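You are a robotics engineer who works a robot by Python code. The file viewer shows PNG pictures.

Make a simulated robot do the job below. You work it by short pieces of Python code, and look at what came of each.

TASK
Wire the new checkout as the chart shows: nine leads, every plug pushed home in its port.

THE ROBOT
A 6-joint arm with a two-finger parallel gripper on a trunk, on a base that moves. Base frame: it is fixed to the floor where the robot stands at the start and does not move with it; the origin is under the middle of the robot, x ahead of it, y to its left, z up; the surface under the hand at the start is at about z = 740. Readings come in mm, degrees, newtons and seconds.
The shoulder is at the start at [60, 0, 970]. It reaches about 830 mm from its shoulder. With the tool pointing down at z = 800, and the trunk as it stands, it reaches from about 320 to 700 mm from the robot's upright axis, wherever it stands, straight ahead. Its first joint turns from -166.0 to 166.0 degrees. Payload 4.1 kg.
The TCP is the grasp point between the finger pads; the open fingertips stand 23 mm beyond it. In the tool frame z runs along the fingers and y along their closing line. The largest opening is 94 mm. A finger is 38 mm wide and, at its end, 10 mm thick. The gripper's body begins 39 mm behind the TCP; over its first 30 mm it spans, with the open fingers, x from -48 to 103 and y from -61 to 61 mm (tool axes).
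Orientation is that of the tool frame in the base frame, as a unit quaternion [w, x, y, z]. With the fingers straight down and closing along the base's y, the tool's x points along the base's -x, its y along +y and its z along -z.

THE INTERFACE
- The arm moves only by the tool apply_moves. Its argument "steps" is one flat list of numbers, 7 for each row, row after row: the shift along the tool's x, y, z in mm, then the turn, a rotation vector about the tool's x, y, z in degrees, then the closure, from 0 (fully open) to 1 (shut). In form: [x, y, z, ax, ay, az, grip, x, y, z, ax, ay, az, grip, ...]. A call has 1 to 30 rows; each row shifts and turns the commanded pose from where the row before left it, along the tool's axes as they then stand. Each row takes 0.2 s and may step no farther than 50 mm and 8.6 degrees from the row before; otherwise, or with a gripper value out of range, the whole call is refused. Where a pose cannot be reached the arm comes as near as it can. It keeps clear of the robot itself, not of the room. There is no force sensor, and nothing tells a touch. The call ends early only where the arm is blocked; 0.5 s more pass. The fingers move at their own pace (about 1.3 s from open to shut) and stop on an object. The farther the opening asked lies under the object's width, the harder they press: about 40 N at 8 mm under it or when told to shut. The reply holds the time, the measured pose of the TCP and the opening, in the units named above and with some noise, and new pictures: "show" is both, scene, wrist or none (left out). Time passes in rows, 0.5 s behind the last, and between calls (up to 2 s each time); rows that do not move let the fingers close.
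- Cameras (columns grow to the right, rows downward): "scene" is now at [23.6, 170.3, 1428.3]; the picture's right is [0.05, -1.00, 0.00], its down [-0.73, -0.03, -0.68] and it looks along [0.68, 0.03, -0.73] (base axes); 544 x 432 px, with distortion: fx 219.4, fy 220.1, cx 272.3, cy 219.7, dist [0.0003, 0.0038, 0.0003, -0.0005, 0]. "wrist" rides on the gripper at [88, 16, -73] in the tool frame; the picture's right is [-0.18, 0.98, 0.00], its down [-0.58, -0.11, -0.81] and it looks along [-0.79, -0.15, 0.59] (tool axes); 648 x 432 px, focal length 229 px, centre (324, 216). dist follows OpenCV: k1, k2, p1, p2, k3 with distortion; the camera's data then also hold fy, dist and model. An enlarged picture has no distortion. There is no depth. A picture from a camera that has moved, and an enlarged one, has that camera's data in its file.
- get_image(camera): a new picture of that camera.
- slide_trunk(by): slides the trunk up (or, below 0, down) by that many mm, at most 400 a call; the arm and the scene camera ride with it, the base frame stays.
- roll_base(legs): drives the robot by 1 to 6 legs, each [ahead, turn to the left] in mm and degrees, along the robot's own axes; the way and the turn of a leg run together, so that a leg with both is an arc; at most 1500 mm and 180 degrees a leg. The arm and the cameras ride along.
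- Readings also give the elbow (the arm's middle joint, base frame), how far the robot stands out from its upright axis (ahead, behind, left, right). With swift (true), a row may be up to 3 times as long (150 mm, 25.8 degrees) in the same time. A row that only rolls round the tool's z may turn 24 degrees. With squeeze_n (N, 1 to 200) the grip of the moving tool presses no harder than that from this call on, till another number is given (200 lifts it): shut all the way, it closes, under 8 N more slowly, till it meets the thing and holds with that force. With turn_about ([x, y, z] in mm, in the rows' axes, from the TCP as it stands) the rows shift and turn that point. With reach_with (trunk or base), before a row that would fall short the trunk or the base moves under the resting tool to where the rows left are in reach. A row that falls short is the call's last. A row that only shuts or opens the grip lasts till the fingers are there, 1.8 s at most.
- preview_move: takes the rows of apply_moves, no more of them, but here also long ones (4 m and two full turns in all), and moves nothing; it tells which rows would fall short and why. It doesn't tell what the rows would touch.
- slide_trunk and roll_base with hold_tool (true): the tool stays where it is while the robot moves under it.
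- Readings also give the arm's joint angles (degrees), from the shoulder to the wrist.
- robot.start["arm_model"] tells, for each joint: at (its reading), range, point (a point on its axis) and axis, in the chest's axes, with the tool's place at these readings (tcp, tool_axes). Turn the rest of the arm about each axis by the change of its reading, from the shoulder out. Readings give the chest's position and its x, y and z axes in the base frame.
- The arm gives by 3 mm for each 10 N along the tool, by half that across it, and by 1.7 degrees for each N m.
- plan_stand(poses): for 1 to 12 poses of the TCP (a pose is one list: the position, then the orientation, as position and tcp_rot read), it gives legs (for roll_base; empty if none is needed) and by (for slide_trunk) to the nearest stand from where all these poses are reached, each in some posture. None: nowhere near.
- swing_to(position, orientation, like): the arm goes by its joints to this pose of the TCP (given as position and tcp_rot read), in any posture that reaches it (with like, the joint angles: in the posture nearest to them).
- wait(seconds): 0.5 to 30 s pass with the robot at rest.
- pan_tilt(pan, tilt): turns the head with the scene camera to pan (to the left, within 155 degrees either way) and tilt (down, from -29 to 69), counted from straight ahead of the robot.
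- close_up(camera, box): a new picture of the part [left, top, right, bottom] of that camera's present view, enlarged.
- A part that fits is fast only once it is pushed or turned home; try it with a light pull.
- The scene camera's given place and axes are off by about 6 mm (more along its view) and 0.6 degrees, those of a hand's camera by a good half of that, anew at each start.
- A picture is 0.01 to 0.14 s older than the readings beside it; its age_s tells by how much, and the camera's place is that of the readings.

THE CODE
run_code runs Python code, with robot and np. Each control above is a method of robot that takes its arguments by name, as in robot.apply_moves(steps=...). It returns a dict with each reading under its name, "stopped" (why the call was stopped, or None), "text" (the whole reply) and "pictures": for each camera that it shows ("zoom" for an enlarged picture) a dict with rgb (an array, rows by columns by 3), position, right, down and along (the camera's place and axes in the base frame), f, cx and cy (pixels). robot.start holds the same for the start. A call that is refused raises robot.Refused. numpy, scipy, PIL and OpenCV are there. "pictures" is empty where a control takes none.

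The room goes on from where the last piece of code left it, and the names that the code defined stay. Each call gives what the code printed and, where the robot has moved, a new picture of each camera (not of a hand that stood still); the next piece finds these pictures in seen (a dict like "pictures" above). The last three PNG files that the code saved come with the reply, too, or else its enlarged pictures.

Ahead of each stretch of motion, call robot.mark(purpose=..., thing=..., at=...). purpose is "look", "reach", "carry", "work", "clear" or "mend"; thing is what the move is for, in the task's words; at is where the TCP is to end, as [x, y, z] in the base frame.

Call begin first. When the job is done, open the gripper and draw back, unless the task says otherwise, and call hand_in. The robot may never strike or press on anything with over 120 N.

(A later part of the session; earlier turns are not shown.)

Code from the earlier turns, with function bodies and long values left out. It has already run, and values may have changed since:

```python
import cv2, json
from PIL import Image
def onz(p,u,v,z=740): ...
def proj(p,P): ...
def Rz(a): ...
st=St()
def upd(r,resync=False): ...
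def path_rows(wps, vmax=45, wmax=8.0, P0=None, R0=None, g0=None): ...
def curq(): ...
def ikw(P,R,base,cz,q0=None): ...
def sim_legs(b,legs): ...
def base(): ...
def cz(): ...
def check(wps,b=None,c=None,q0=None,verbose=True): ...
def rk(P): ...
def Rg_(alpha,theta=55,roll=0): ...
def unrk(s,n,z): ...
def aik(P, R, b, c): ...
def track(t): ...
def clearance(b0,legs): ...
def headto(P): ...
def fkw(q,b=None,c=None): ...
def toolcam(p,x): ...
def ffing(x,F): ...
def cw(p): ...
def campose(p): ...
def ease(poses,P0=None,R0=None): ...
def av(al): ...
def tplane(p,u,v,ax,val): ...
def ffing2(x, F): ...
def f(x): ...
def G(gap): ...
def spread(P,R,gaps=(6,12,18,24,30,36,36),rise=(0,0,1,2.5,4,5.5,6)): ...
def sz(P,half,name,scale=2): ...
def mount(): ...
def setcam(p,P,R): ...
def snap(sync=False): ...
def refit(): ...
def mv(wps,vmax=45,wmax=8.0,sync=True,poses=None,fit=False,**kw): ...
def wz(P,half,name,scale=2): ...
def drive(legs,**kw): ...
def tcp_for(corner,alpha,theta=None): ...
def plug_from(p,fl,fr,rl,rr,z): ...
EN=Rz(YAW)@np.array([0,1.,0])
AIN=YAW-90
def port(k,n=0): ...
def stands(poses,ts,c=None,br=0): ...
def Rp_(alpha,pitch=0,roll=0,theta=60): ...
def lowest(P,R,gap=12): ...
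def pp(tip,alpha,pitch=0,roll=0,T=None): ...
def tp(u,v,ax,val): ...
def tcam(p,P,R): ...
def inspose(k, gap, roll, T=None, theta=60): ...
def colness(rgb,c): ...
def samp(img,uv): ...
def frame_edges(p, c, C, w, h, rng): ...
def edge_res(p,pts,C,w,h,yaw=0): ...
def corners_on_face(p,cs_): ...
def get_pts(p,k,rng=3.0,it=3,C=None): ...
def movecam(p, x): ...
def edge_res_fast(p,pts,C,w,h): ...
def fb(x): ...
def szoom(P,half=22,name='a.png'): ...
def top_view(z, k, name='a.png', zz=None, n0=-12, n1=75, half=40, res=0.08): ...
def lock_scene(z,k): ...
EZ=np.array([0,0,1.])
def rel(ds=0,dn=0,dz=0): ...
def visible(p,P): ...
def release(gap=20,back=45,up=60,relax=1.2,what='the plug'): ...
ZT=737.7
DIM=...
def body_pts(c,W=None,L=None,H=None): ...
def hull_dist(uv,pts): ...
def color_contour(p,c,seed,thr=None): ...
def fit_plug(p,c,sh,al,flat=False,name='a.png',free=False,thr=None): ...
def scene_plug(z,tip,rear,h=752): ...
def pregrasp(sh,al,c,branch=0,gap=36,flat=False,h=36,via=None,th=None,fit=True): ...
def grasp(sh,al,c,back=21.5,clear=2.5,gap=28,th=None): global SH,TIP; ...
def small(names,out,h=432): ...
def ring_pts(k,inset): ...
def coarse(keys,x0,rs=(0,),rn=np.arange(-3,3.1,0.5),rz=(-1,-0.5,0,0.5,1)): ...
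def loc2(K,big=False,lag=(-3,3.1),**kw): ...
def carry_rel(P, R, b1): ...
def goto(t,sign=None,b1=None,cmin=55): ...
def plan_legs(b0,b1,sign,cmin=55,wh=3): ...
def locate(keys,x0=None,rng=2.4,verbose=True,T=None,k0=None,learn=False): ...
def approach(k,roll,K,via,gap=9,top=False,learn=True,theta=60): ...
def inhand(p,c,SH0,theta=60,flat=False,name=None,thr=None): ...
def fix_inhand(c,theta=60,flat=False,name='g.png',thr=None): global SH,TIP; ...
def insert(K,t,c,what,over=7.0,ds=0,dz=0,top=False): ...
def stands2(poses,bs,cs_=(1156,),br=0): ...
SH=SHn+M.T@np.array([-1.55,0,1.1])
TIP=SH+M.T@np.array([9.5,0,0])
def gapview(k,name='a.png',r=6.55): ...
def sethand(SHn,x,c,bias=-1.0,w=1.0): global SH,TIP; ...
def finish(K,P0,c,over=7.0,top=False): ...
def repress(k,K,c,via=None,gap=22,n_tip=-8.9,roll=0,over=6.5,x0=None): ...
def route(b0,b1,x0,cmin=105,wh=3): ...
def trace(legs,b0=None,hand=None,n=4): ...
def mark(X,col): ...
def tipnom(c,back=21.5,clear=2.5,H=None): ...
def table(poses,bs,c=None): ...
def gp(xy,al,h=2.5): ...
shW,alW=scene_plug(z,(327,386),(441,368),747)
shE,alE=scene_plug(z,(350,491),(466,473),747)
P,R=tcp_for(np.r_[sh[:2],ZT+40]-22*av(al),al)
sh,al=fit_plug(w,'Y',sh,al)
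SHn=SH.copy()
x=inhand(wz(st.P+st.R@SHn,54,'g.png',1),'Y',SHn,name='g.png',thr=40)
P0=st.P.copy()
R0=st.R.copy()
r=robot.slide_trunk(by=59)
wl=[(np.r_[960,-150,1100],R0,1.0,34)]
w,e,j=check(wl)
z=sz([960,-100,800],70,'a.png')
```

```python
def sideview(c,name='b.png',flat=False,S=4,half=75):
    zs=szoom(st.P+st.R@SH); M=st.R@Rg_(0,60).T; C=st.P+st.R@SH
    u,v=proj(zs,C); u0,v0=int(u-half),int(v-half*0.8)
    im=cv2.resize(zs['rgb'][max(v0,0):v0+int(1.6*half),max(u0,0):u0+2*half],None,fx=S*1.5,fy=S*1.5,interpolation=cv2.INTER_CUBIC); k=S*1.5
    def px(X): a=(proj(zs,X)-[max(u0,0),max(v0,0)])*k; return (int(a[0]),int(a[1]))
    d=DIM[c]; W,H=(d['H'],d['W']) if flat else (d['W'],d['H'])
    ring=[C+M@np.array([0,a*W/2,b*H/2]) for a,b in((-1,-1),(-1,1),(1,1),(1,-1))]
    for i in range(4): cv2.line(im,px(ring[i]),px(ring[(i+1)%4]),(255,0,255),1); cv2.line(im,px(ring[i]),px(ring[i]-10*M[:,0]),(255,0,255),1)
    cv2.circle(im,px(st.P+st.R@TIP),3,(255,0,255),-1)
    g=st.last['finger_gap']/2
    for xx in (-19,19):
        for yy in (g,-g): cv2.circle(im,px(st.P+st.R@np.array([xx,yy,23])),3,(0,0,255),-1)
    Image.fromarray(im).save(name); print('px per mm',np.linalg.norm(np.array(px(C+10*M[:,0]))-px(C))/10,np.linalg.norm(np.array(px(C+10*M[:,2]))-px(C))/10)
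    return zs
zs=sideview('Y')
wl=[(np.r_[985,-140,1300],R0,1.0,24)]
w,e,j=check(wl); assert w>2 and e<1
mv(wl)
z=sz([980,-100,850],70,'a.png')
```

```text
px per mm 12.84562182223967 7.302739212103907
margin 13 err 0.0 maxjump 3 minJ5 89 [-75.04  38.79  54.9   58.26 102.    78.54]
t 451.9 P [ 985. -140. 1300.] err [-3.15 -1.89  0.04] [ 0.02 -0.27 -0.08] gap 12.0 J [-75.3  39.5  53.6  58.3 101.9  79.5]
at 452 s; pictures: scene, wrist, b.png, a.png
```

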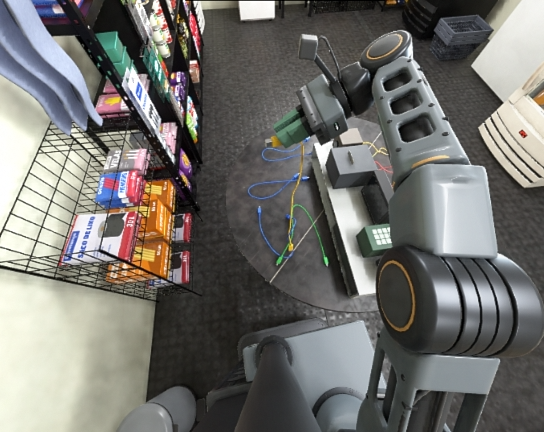

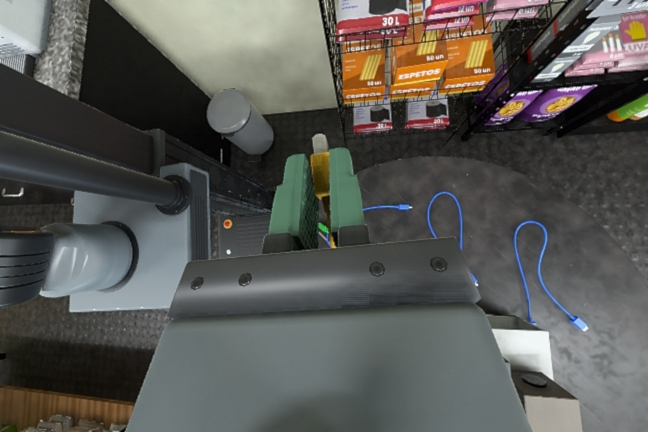

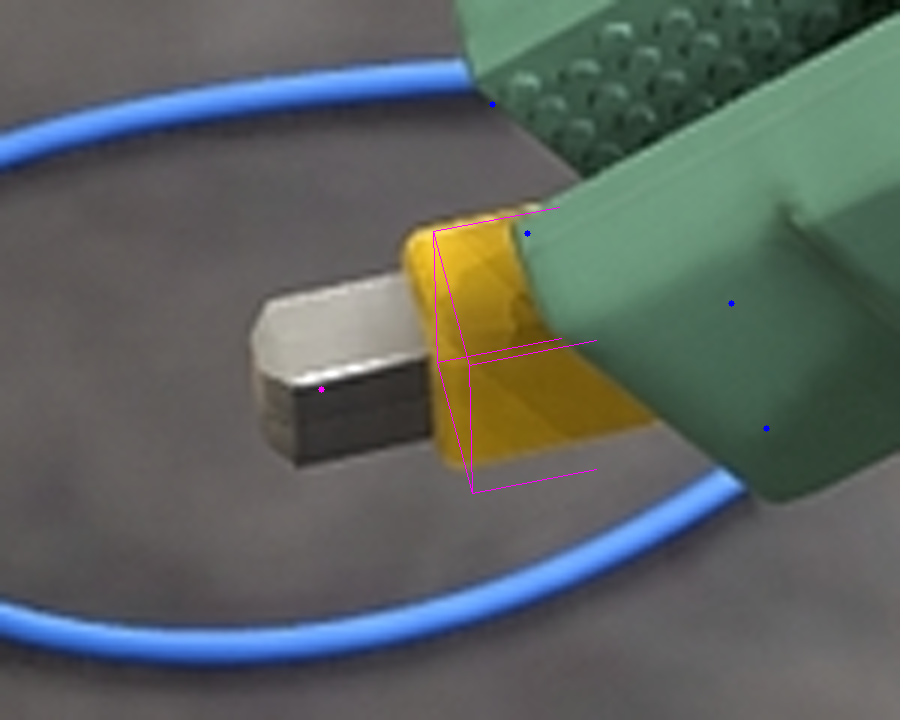

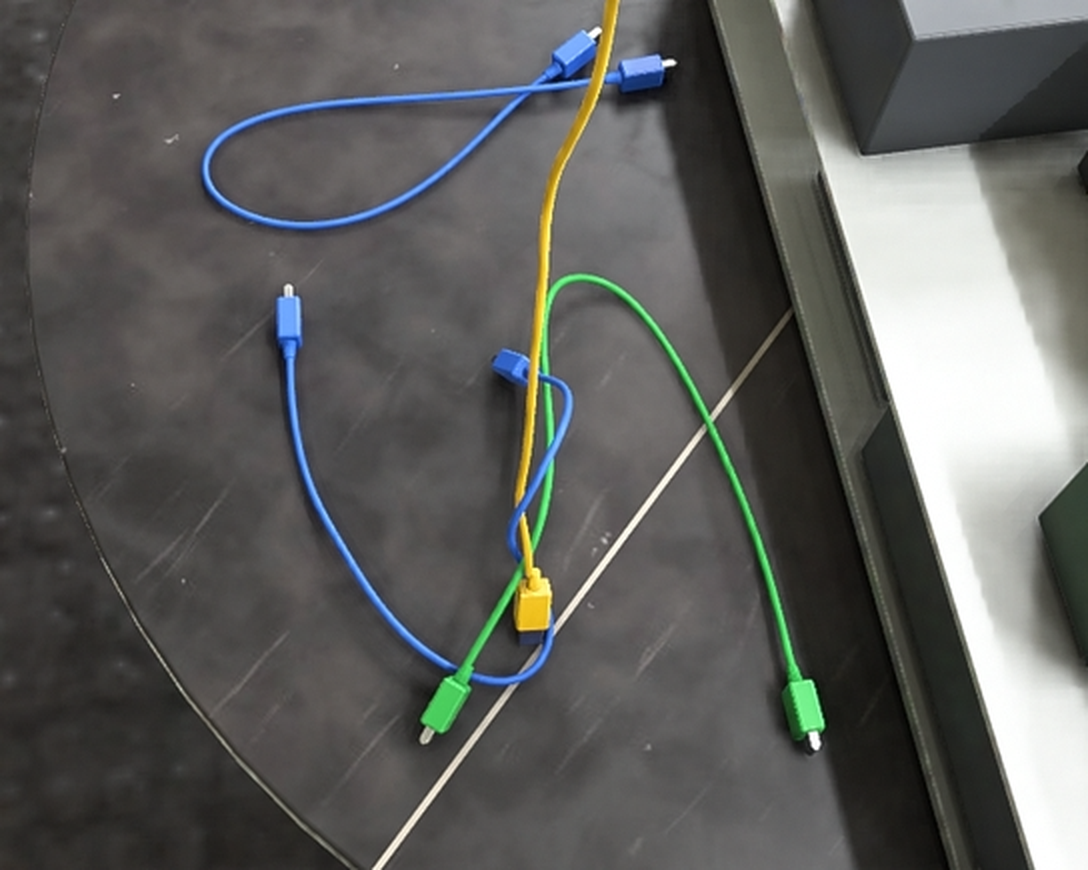

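```python
wl=[(np.r_[1020,-125,1440],Rg_(-110,60),1.0,22)]
w,e,j=check(wl); assert w>2 and e<1
mv(wl)
z=sz([1010,-80,850],70,'a.png')
```

```text
margin 14 err 0.0 maxjump 4 minJ5 94 [-71.6   22.21  56.79  60.12  93.59 100.63]
t 454.8 P [1020. -125. 1440.] err [-1.88 -2.92  0.23] [ 0.02 -0.31  0.18] gap 12.0 J [-72.1  23.   55.5  59.9  93.8 101.5]
at 455 s; pictures: scene, wrist, a.png
```

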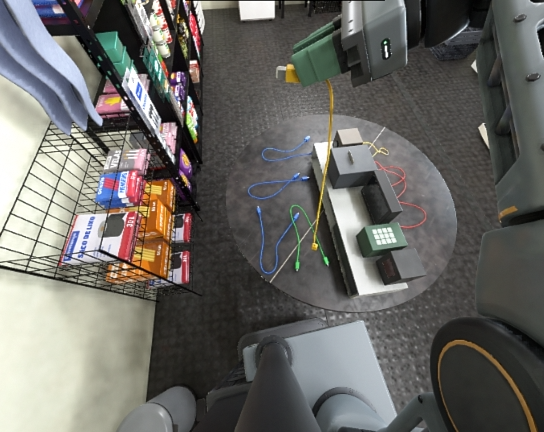

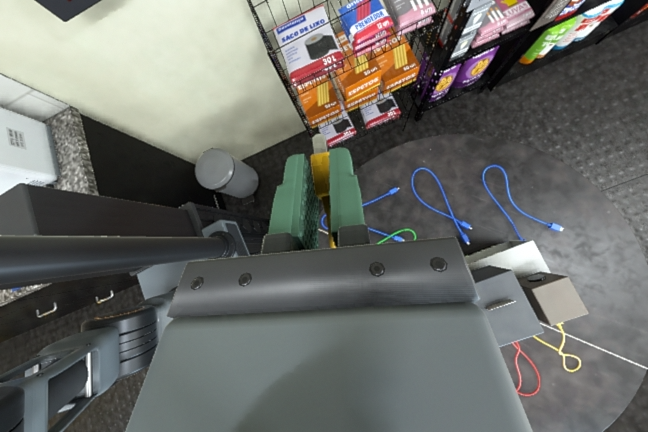

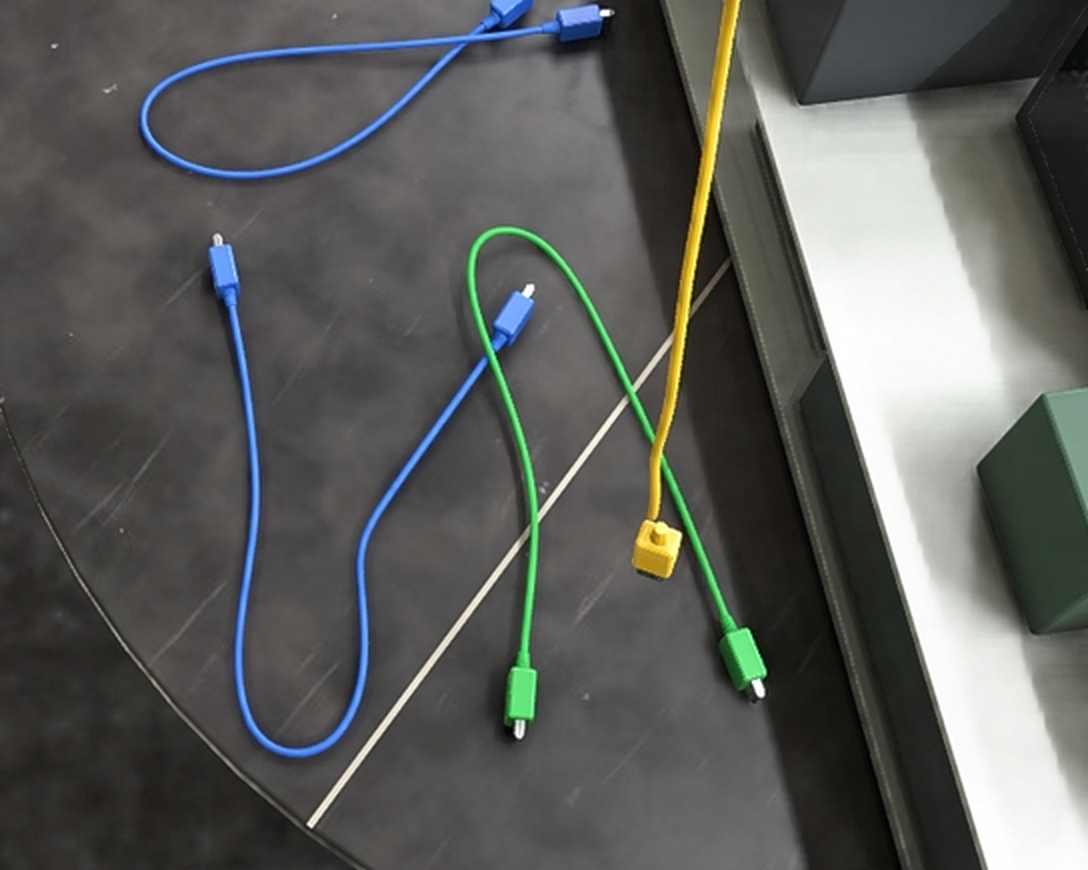

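```python
REST={}
for nm,(a,b) in {'gS':((519,738),(522,672)),'gN':((762,700),(735,637)),'bS':((216,234),(226,292)),'bN':((533,285),(503,338))}.items():
    print(nm,end=' '); REST[nm]=scene_plug(z,a,b,750)
pl=[inspose('R_LAN2',-10,90),inspose('R_LAN2',40,90),pp(unrk(380,60,1270),AIN),pp(unrk(380,220,1230),AIN),pp(unrk(300,230,1080),AIN,0,30),pp(unrk(470,60,1270),AIN),pp(unrk(450,220,1230),AIN)]
table(pl,[track(t) for t in (80,85,90,95,100)])
bF=track(90)
legsB=route(base(),bF,[[225,-16],[220,14],[668,61.5],[520,30]],cmin=70)
trace(legsB,hand=np.array([280,380.]),n=2)
```

```text
gS scene plug [1117.22 -106.46  750.  ] -16.7 len 33.4
gN scene plug [1121.97   13.31  750.  ] 6.1 len 33.9
bS scene plug [ 826.96 -208.67  750.  ] 178.9 len 37.9
bN scene plug [891.28 -47.59 750.  ] 139.8 len 37.8
[931. 923. 170.]    x        12/12    -13/-13   -24/-24     0/0     -23/-23   -34/-34  
[864. 932. 175.]    8/8      19/19    -16/-16   -29/-29   -10/-8    -25/-25   -36/-36  [-68. 110.  27. 119.  66. 127.]
[797. 935. 180.]   16/16     23/23    -18/-18   -32/-32   -16/-16   -26/-26   -38/-38  [-70. 101.  47. 129.  69. 114.]
[730. 932. 185.]   21/21     25/26    -20/-20   -34/-34   -22/-22   -26/-26   -38/-38  [-72.  97.  58. 138.  71. 107.]
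[663. 923. 190.]   17/23     16/27    -21/-21   -35/-35   -26/-26     x       -38/-38  [-75.  94.  66. 147.  73. 101.]
legs [[35, -43.2], [252, 30.5], [772, 66.6], [629, 35.4]] end [799.03 935.95 179.9 ] clear (70, 56)
[1529. -169.   69.] corners x 1187.0 1871.0 y -504.0 166.0 hand (array([1274.,  228.]), array([667.,   2.]))
[1538. -154.   47.] corners x 1167.0 1908.0 y -524.0 215.0 hand (array([1448.,  309.]), array([835.,  93.]))
[1610.  -51.   63.] corners x 1254.0 1965.0 y -402.0 299.0 hand (array([1401.,  372.]), array([784., 153.]))
[1652.   67.   78.] corners x 1336.0 1968.0 y -240.0 373.0 hand (array([1339.,  420.]), array([720., 197.]))
[1622.  446.  111.] corners x 1280.0 1964.0 y 111.0 782.0 hand (array([1166.,  570.]), array([539., 336.]))
[1388.  747.  144.] corners x 1024.0 1752.0 y 380.0 1114.0 hand (array([940., 600.]), array([311., 352.]))
[1108.  887.  162.] corners x 783.0 1434.0 y 554.0 1221.0 hand (array([726., 611.]), array([ 96., 351.]))
[799. 936. 180.] corners x 543.0 1055.0 y 668.0 1204.0 hand (array([518., 556.]), array([-108.,  284.]))
at 455 s; pictures: none, as the robot has not moved
```

```python
b=base(); hand=np.array([220,420.]); Pc=np.r_[Rz(b[2])[:2,:2]@hand+b[:2],1525]; Rc=Rg_(b[2]+112,60); print(Pc)
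d=np.linalg.norm(Pc-st.P)
wl=[(Pc,Rc,1.0,d/7.01)]
w,e,j=check(wl,); assert w>2 and e<1
legs=[[225,-16],[220,14]]
b2=sim_legs(b,legs); l3=route(b2,track(54),[[690,66]],cmin=70,wh=1)
legs=legs+l3; print(clearance(b,legs)); trace(legs,hand=hand,n=2)
mv(wl,wmax=7)
r=drive(legs)
p=headto(unrk(400,120,850))
pl=[pp(unrk(470,60,1290),AIN),pp(unrk(450,210,1250),AIN),pp(unrk(330,220,1100),AIN),pp(unrk(130,150,1000),AIN)]
table(pl,[base()]); print(rk(st.P))
```

```text
[1103.22   29.29 1525.  ]
margin 24 err 0.0 maxjump 5 minJ5 76 [-51.96   2.34  67.57  50.51  76.43 123.18]
legs [[687, 62.0]] end [1263.42  821.82  150.6 ] clear (101, 110)
(72, 48)
[1532.  -74.   83.] corners x 1233.0 1831.0 y -362.0 214.0 hand (array([1144.,  198.]), array([538., -36.]))
[1554.   36.   75.] corners x 1228.0 1881.0 y -282.0 354.0 hand (array([1208.,  360.]), array([593., 129.]))
[1577.  144.   82.] corners x 1275.0 1880.0 y -149.0 436.0 hand (array([1194.,  423.]), array([575., 191.]))
[1586.  253.   89.] corners x 1312.0 1861.0 y -9.0 516.0 hand (array([1172.,  483.]), array([549., 250.]))
[1504.  582.  120.] corners x 1144.0 1863.0 y 227.0 937.0 hand (array([1030.,  566.]), array([402., 324.]))
[1263.  822.  151.] corners x 909.0 1618.0 y 463.0 1181.0 hand (array([866., 564.]), array([239., 312.]))
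t 459.2 P [1103.22   29.29 1525.  ] err [-1.76 -2.83  0.98] [ 0.04 -0.13  0.29] gap 12.0 J [-52.6   2.9  66.5  50.   76.5 124. ]
t 465.7 base [1261.7, 820.7, 150.1] pos [863.5, 562.5, 1525.9] None ['cut short: leg 3']
refit n=1 [-0.27 -0.53  0.16 -0.14  0.05 -0.02]
[1262.  821.  150.]    1/1      11/11     11/11     42/42   [-102.    1.  107.   44.   18.  130.]
[ 236.34  309.98 1526.06]
at 467 s; pictures: scene, wrist
```

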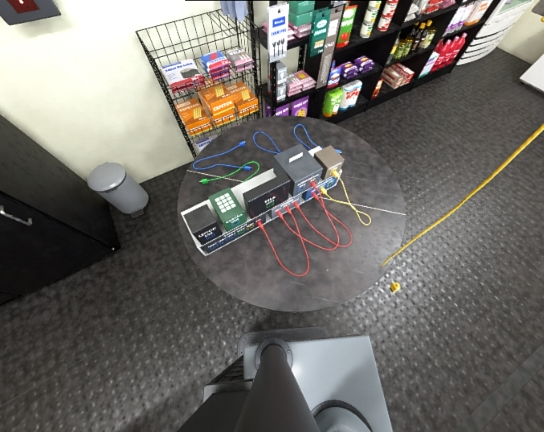

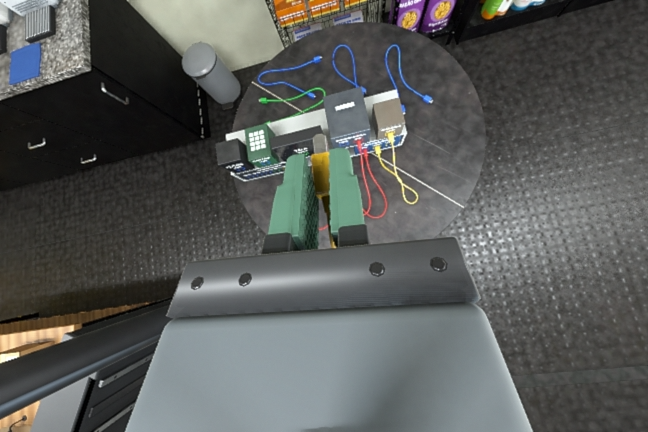

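```python
AL=AIN+28
Pa,Ra=pp(unrk(498,75,1440),AL); Pb,Rb_=pp(unrk(498,75,1305),AL); Pc_,Rc_=pp(unrk(498,75,1262),AL)
d=np.linalg.norm(Pa-st.P); print(d)
wl=[(Pa,Ra,1.0,d/14.01),(Pb,Rb_,1.0,25),(Pc_,Rc_,1.0,2.6)]
w,e,j=check(wl)
assert w>2 and e<1
mv(wl)
z=sz(unrk(420,150,800),60,'a.png')
```

```text
317.1294805514991
margin 40 err 0.0 maxjump 5 minJ5 47 [-92.95   7.22 104.1   68.29  46.75  88.1 ]
t 477.4 P [1091.71  352.33 1281.57] err [-0.51  0.82 -0.93] [ 0.26 -0.1  -0.09] gap 12.0 J [-92.8   7.2 103.8  67.7  47.1  88.8]
at 477 s; pictures: scene, wrist, a.png
```

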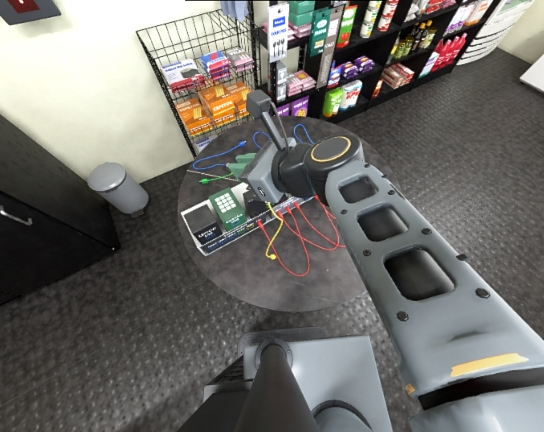

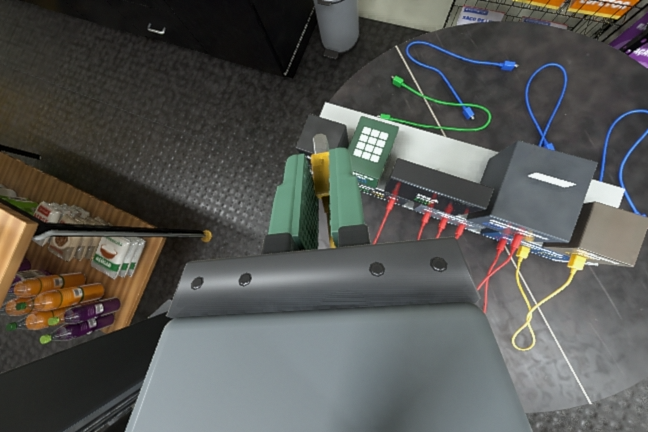

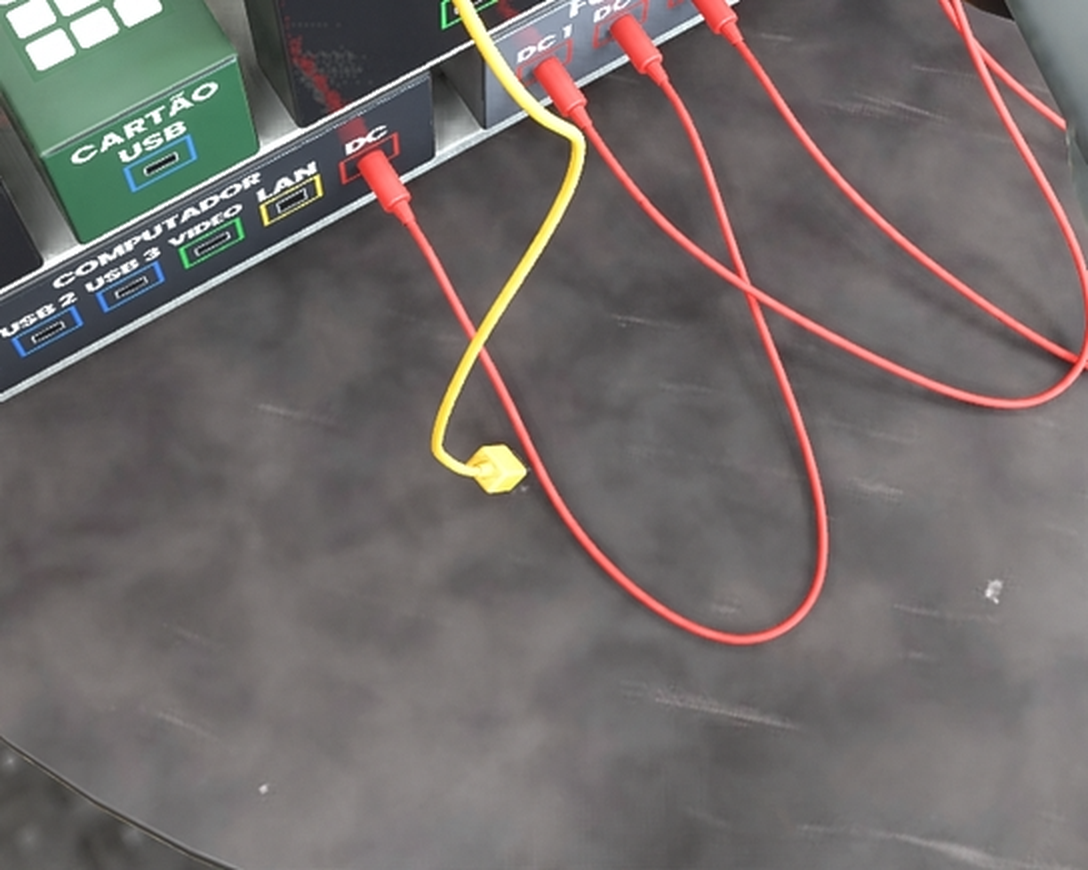

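```python
print(rk(onz(z,524/2,474/2,ZT+3)))
wl=[(*pp(unrk(540,78,1279),AL),1.0,6)]
w,e,j=check(wl); assert w>1 and e<1
mv(wl)
z=sz(unrk(420,150,800),60,'a.png')
```

```text
[424.67 146.1  740.7 ]
margin 41 err 0.1 maxjump 1 minJ5 43 [-98.52   3.34 105.78  66.15  42.78  93.83]
t 480.1 P [1133.81  352.8  1298.57] err [-0.99 -1.54 -3.02] [ 0.29 -0.07 -0.1 ] gap 12.0 J [-98.4   3.7 105.5  65.8  43.1  94.1]
at 480 s; pictures: scene, wrist, a.png
```

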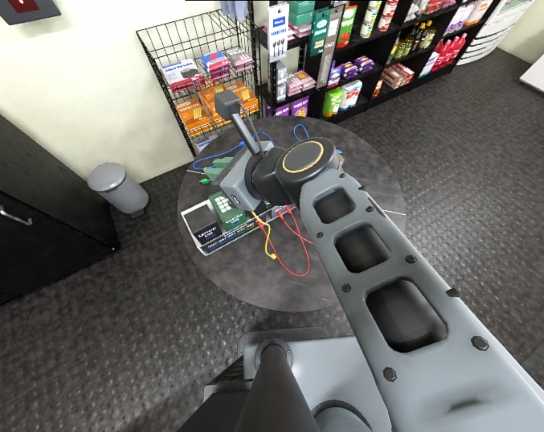

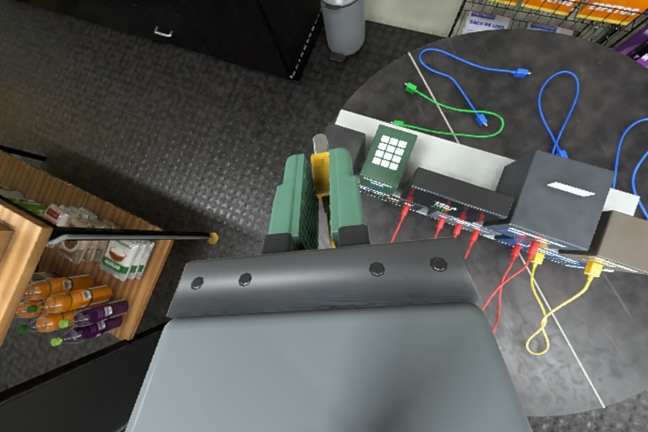

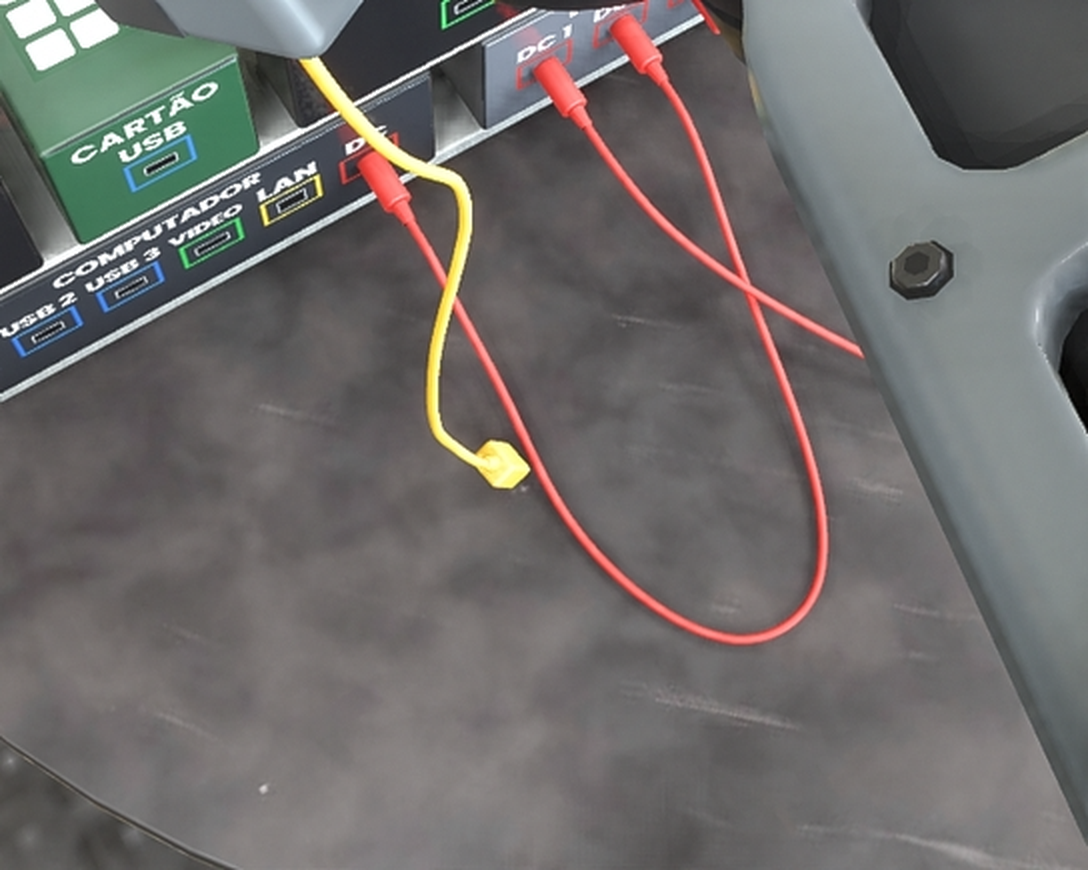

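```python
mv([(*pp(unrk(540,78,1304),AL),1.0,3.2)])
z=sz(unrk(420,150,800),60,'a.png')
```

```text
t 482.2 P [1133.81  352.8  1323.57] err [-1.47  0.92 -1.04] [ 0.29 -0.03 -0.11] gap 12.0 J [-98.4   2.7 102.2  61.8  44.9  99.7]
at 482 s; pictures: scene, wrist, a.png
```

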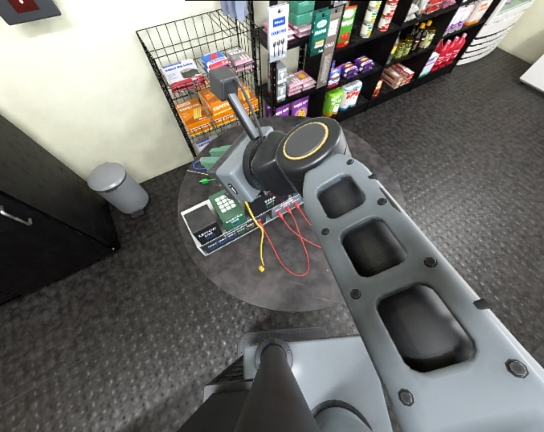

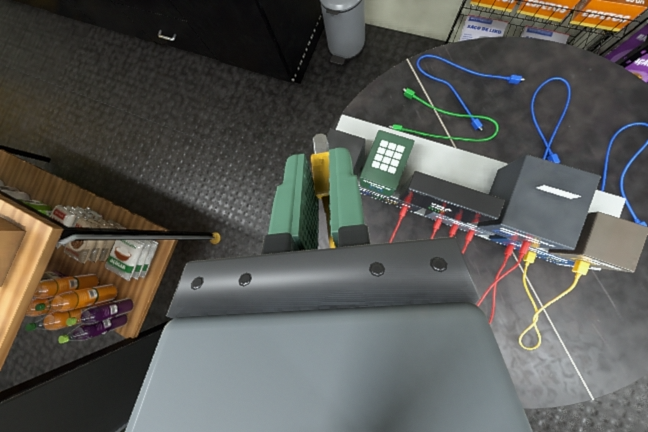

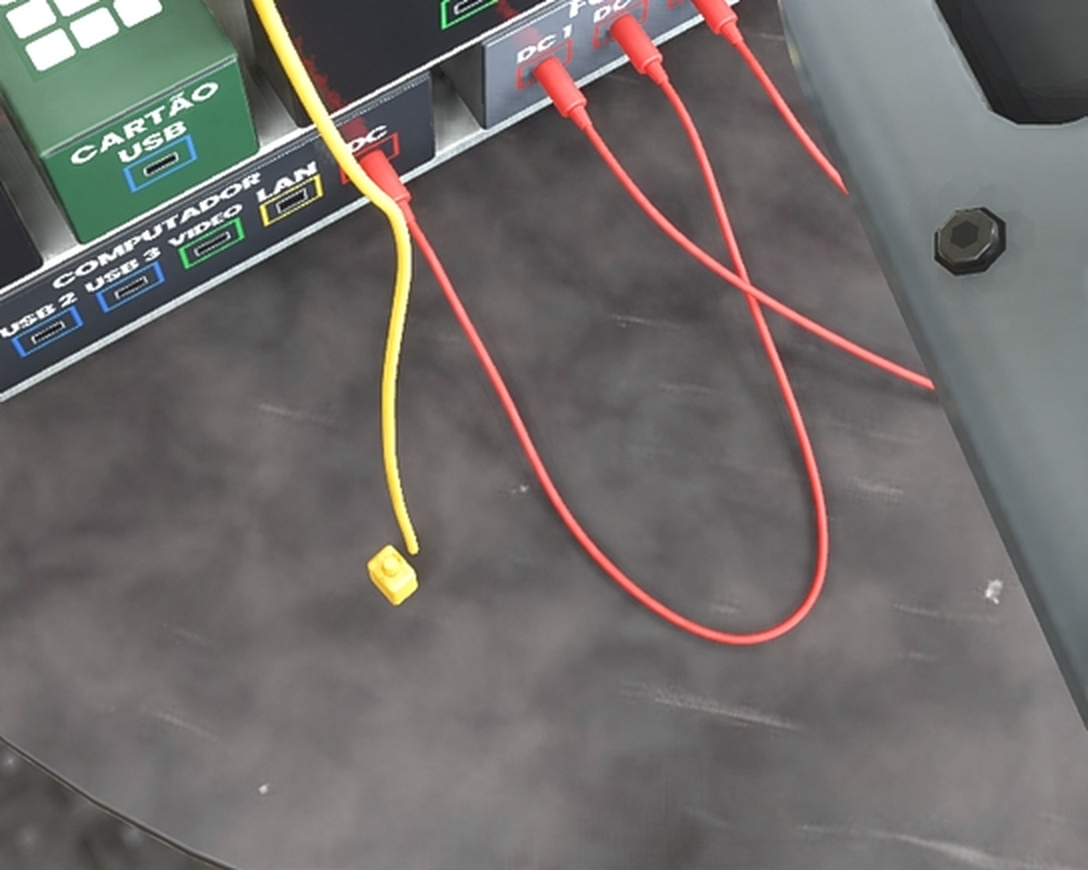

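```python
mv([(*pp(unrk(532,72,1284),AL),1.0,1.8)])
z=sz(unrk(420,150,800),60,'a.png')
```

```text
t 487.1 P [1125.46  347.29 1303.57] err [-1.14  1.14 -3.04] [ 0.28 -0.01 -0.03] gap 12.0 J [-97.5   4.7 103.4  64.9  44.2  94.9]
at 487 s; pictures: scene, wrist, a.png
```

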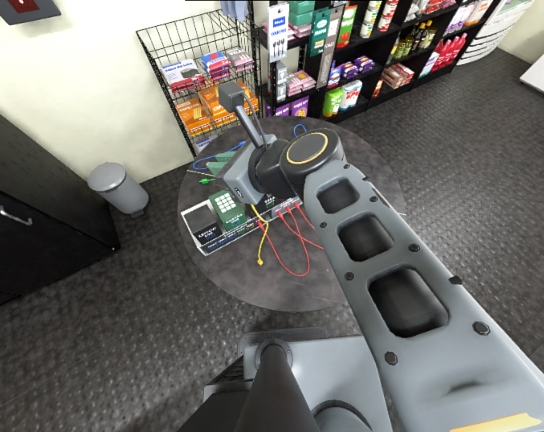

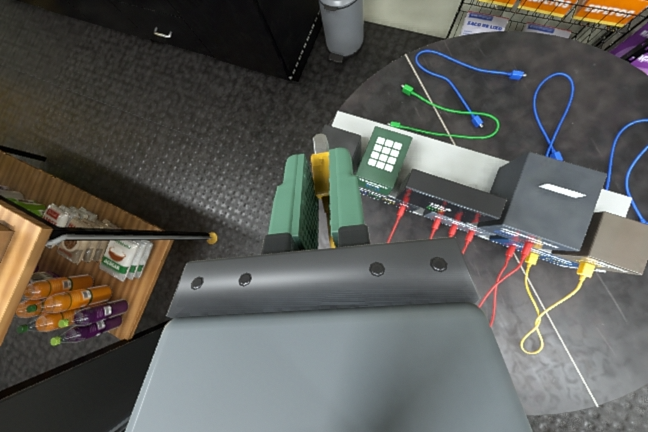

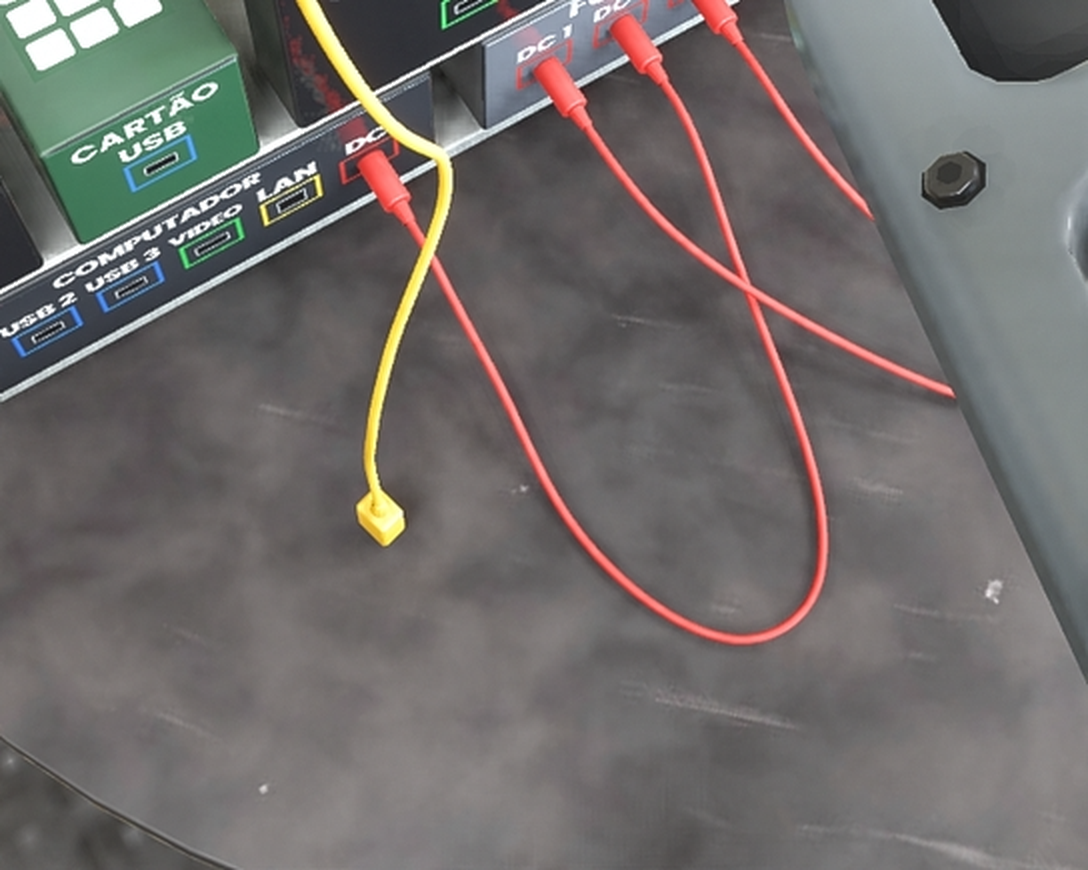

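```python
wl=[(*pp(unrk(458,212,1266),AIN+10),1.0,28),(*pp(unrk(370,222,1120),AIN),1.0,32),(*pp(unrk(150,150,1000),AIN),1.0,32)]
w,e,j=check(wl); assert w>1 and e<1
mv(wl)
z=sz(unrk(380,150,800),70,'a.png')
```

```text
margin 6 err 0.0 maxjump 8 minJ5 37 [-59.5   46.4   93.57  93.23  46.56  47.86]
t 492.6 P [ 770.11  452.09 1019.57] err [-1.9   1.42 -1.29] [0.03 0.1  0.05] gap 12.0 J [-59.4  46.7  92.9  92.6  46.7  48.3]
at 493 s; pictures: scene, wrist, a.png
```

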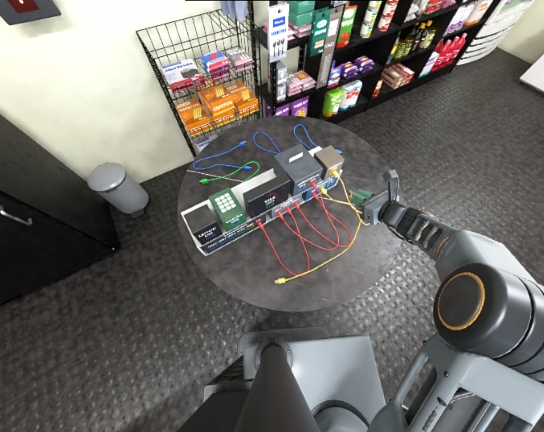

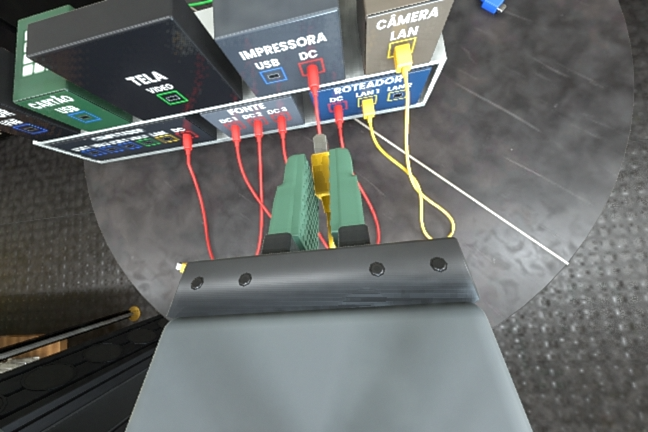

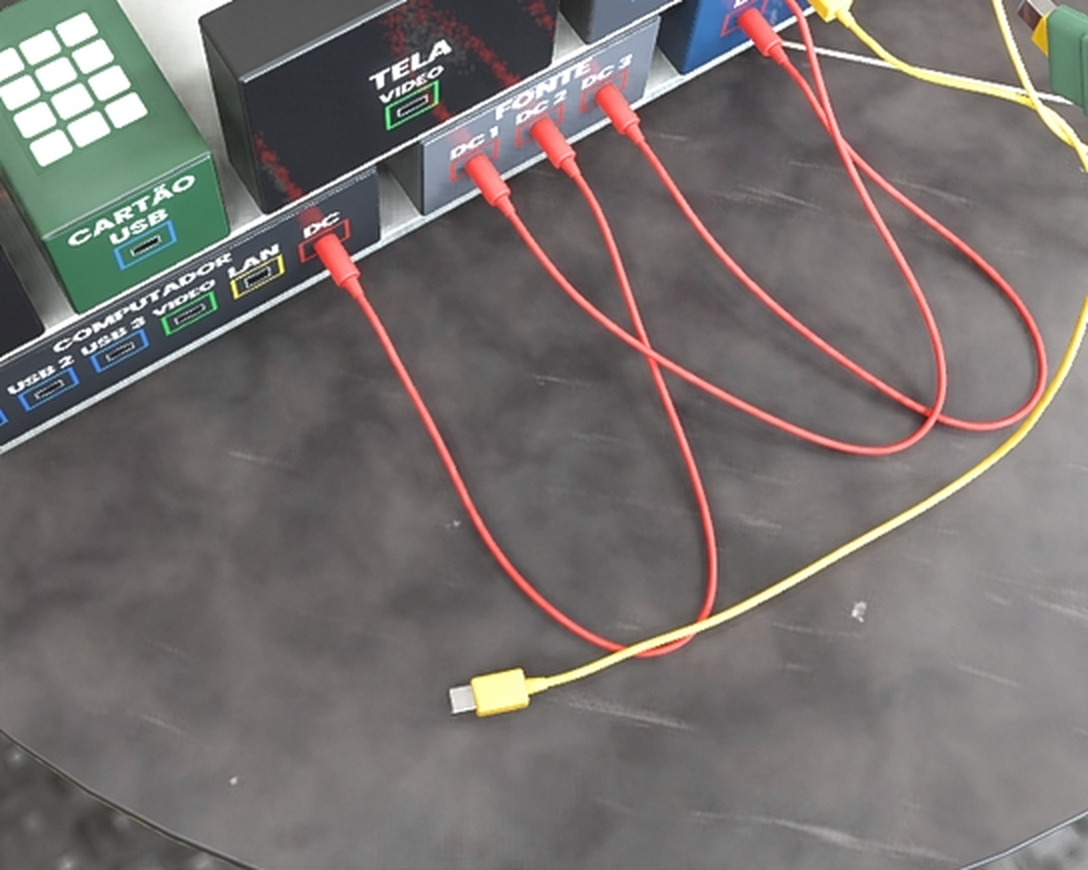

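```python
bF=track(90)
legs=plan_legs(base(),bF,1,cmin=60,wh=2)
b=base(); q=curq()
for s_,t_ in legs:
    for i in range(5):
        b=sim_legs(b,[[s_/5,t_/5]]); q,e,m=ikw(st.P,st.R,b,cz(),q); print(b.round(),q.round(),round(e,1),round(m))
P1,R1=inspose('R_LAN2',9,90)
wl=[(*pp(unrk(70,110,900),AIN,0,55),1.0),(*pp(unrk(52,60,825),AIN,0,90),1.0),(P1+22*EN+12*EZ,R1,1.0),(P1-25*EN,R1,1.0)]
check(wl,b=b,q0=q)
print([ (rk(p+R_@TIP).round(), np.round(lowest(p,R_))) for p,R_,g in path_rows(wl)[::2]])
```

```text
legs [[485, 31.6]] end [797.05 936.55 181.8 ] target [797. 935. 180.] clear (88, 95)
[1175.  864.  157.] [-63.  40. 107. 109.  42.  37.] 0.1 40
[1084.  898.  163.] [-69.  35. 117. 128.  39.  25.] 0.0 30
[990. 921. 169.] [-76.  31. 125. 150.  39.  14.] 0.0 14
[894. 934. 175.] [-85.  29. 130. 172.  39.   3.] 0.0 -8
[797. 937. 182.] [-95.  28. 131. 195.  40.  -6.] 0.0 -31
margin -18 err 0.1 maxjump 14 minJ5 42 [-68.38 102.37  44.14 128.48  67.61 115.58]
[(array([139., 144., 985.]), array([ 975.,  975., 1116.])), (array([117., 133., 955.]), array([ 931.,  942., 1066.])), (array([ 94., 121., 927.]), array([ 891.,  911., 1010.])), (array([ 70., 110., 900.]), array([854., 883., 948.])), (array([ 64.,  90., 870.]), array([818., 852., 884.])), (array([ 56.,  70., 840.]), array([786., 823., 819.])), (array([ 51.,  31., 802.]), array([748., 786., 764.])), (array([ 51., -16., 790.]), array([736., 774., 752.]))]
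at 493 s; pictures: none, as the robot has not moved
```

```python
for pos,roll in (((150,150,980),90),((140,140,970),75),((150,150,1000),60)):
    Ph,Rh=pp(unrk(*pos),AIN,0,roll)
    print(pos,roll); w,e,j=check([(Ph,Rh,1.0)])
    q=aik(Ph,Rh,base(),cz()); 
    if not q: continue
    q=q[0]; b=base()
    for s_,t_ in legs:
        for i in range(5):
            b=sim_legs(b,[[s_/5,t_/5]]); q,e,m=ikw(Ph,Rh,b,cz(),q); print('  ',b.round(),q.round(),round(e,1),round(m))
```

```text
(150, 150, 980) 90
margin 23 err 0.0 maxjump 10 minJ5 50 [-53.75  79.1   52.64  88.26  91.94 138.24]
   [1175.  864.  157.] [-55.  68.  76.  94.  87. 125.] 0.0 28
   [1084.  898.  163.] [-58.  62.  93. 103.  84. 114.] 0.0 31
   [990. 921. 169.] [-62.  57. 106. 114.  83. 105.] 0.1 32
   [894. 934. 175.] [-68.  54. 116. 127.  84.  98.] 0.1 31
   [797. 937. 182.] [-77.  53. 123. 142.  87.  92.] 0.2 22
(140, 140, 970) 75
margin 29 err 0.0 maxjump 10 minJ5 50 [-54.32  78.64  49.94  83.44  86.28 128.5 ]
   [1175.  864.  157.] [-56.  67.  75.  90.  80. 115.] 0.0 35
   [1084.  898.  163.] [-58.  60.  92. 100.  76. 105.] 0.0 39
   [990. 921. 169.] [-62.  55. 105. 112.  75.  95.] 0.1 40
   [894. 934. 175.] [-68.  52. 116. 126.  75.  87.] 0.1 31
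   [797. 937. 182.] [-76.  50. 123. 141.  77.  82.] 0.1 23
(150, 150, 1000) 60
margin 36 err 0.0 maxjump 10 minJ5 50 [-54.41  65.64  65.72  79.98  79.38 113.19]
   [1175.  864.  157.] [-56.  56.  86.  88.  73. 103.] 0.0 42
   [1084.  898.  163.] [-59.  49. 101.  99.  68.  93.] 0.1 46
   [990. 921. 169.] [-64.  44. 114. 112.  66.  85.] 0.1 33
   [894. 934. 175.] [-70.  41. 123. 128.  65.  77.] 0.1 24
   [797. 937. 182.] [-79.  38. 130. 146.  65.  70.] 0.2 17
at 493 s; pictures: none, as the robot has not moved
```

```python
mv([(*pp(unrk(135,140,975),AIN,0,72),1.0)])
r=drive(legs,hold_tool=True)
p=headto(unrk(51,30,800))
print(rk(st.P+st.R@TIP),curq())
z=sz(unrk(150,130,800),90,'a.png')
```

```text
t 495.2 P [735.95 444.14 981.05] err [-1.58  1.15  0.11] [0.28 0.11 0.14] gap 12.0 J [-54.1  78.5  48.   81.8  85.7 128. ]
t 505.2 base [807.2, 933.4, -177.0] pos [751.5, 438.0, 979.9] None []
refit n=1 [ 1.07  0.21 -0.01  0.03  0.04 -0.03]
[152.93 135.51 973.89] [-75.   47.8 123.5 140.1  74.4  80. ]
at 506 s; pictures: scene, wrist, a.png
```

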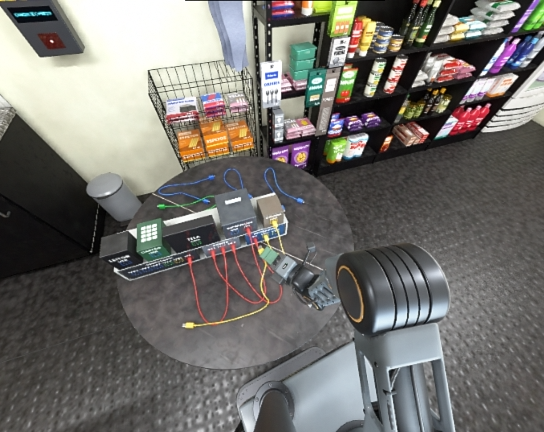

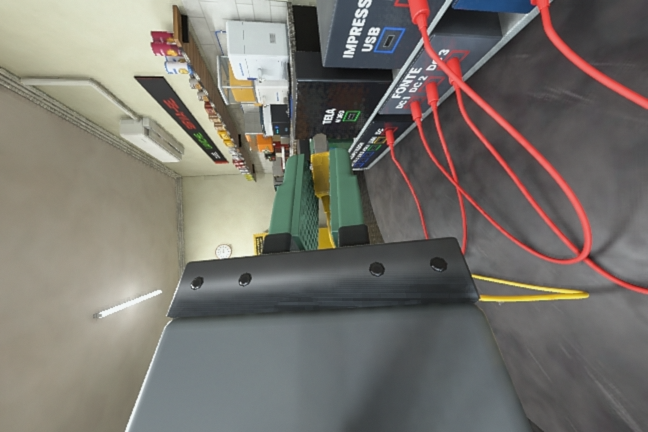

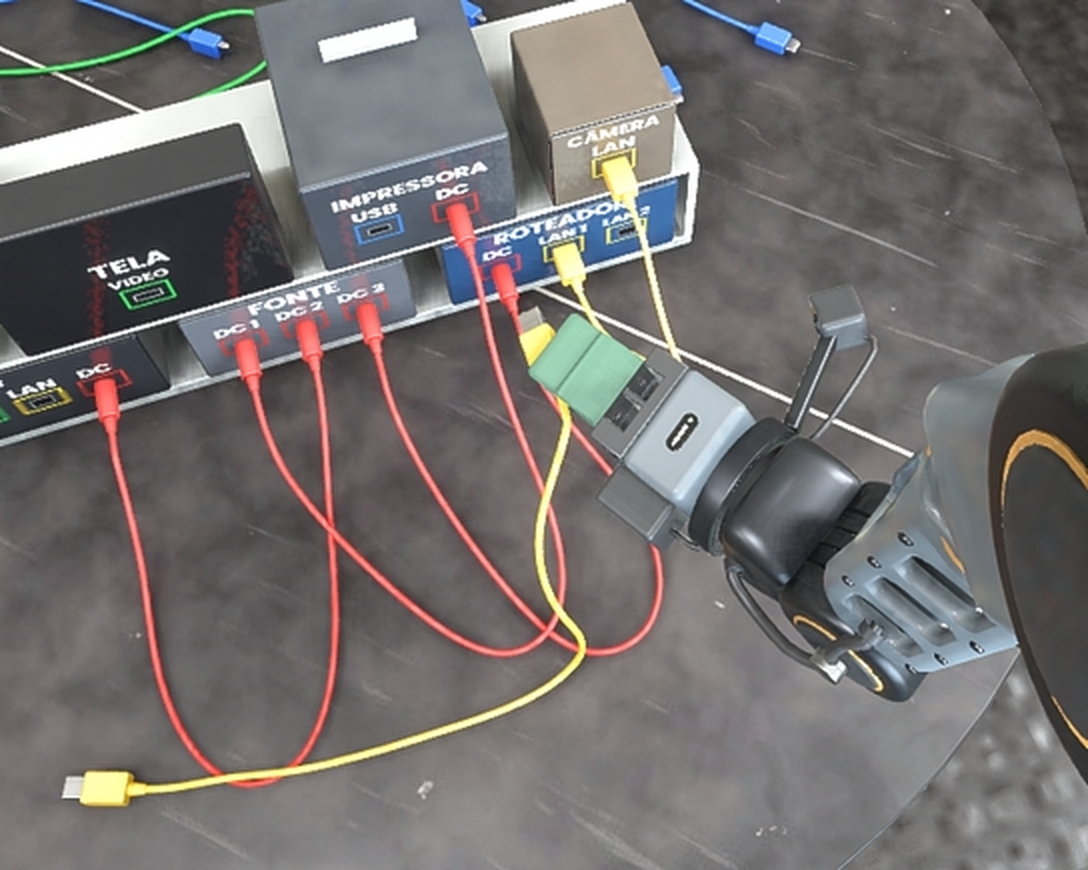

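```python
import os
if os.path.exists('g.png'): os.remove('g.png')
DIM['Y']['home']=9.6
st.x=np.array([0,1.5,0,0,0,-0.3])
via=[(*pp(unrk(55,115,958),AIN,0,90),1.0,32),(*pp(unrk(24,85,905),AIN,0,90),1.0,28),(*pp(unrk(28,58,830),AIN,0,90),1.0,28)]
K=['R_LAN2','R_LAN1','R_DC','CAM','I_DC','I_USB']
t=approach('R_LAN2',90,K,via,gap=12,top=True,learn=False)
```

```text
margin 21 err 0.0 maxjump 10 minJ5 73 [-65.05  97.43  56.34 128.33  73.   110.28]
t 510.0 P [643.79 321.46 790.5 ] err [2.03 0.74 1.87] [ 0.11 -0.08 -0.17] gap 11.8 J [-65.4  96.8  57.7 128.8  73.4 109.7]
frames [('R_LAN2', 84), ('R_LAN1', 28), ('CAM', 61), ('I_DC', 68), ('I_USB', 24)] rms 0.60 x [ 3.16  3.39  0.4  -0.11 -0.29 -0.66] TIP [ 2.39 13.85  1.29]
at 510 s; pictures: scene, wrist, a.png
```

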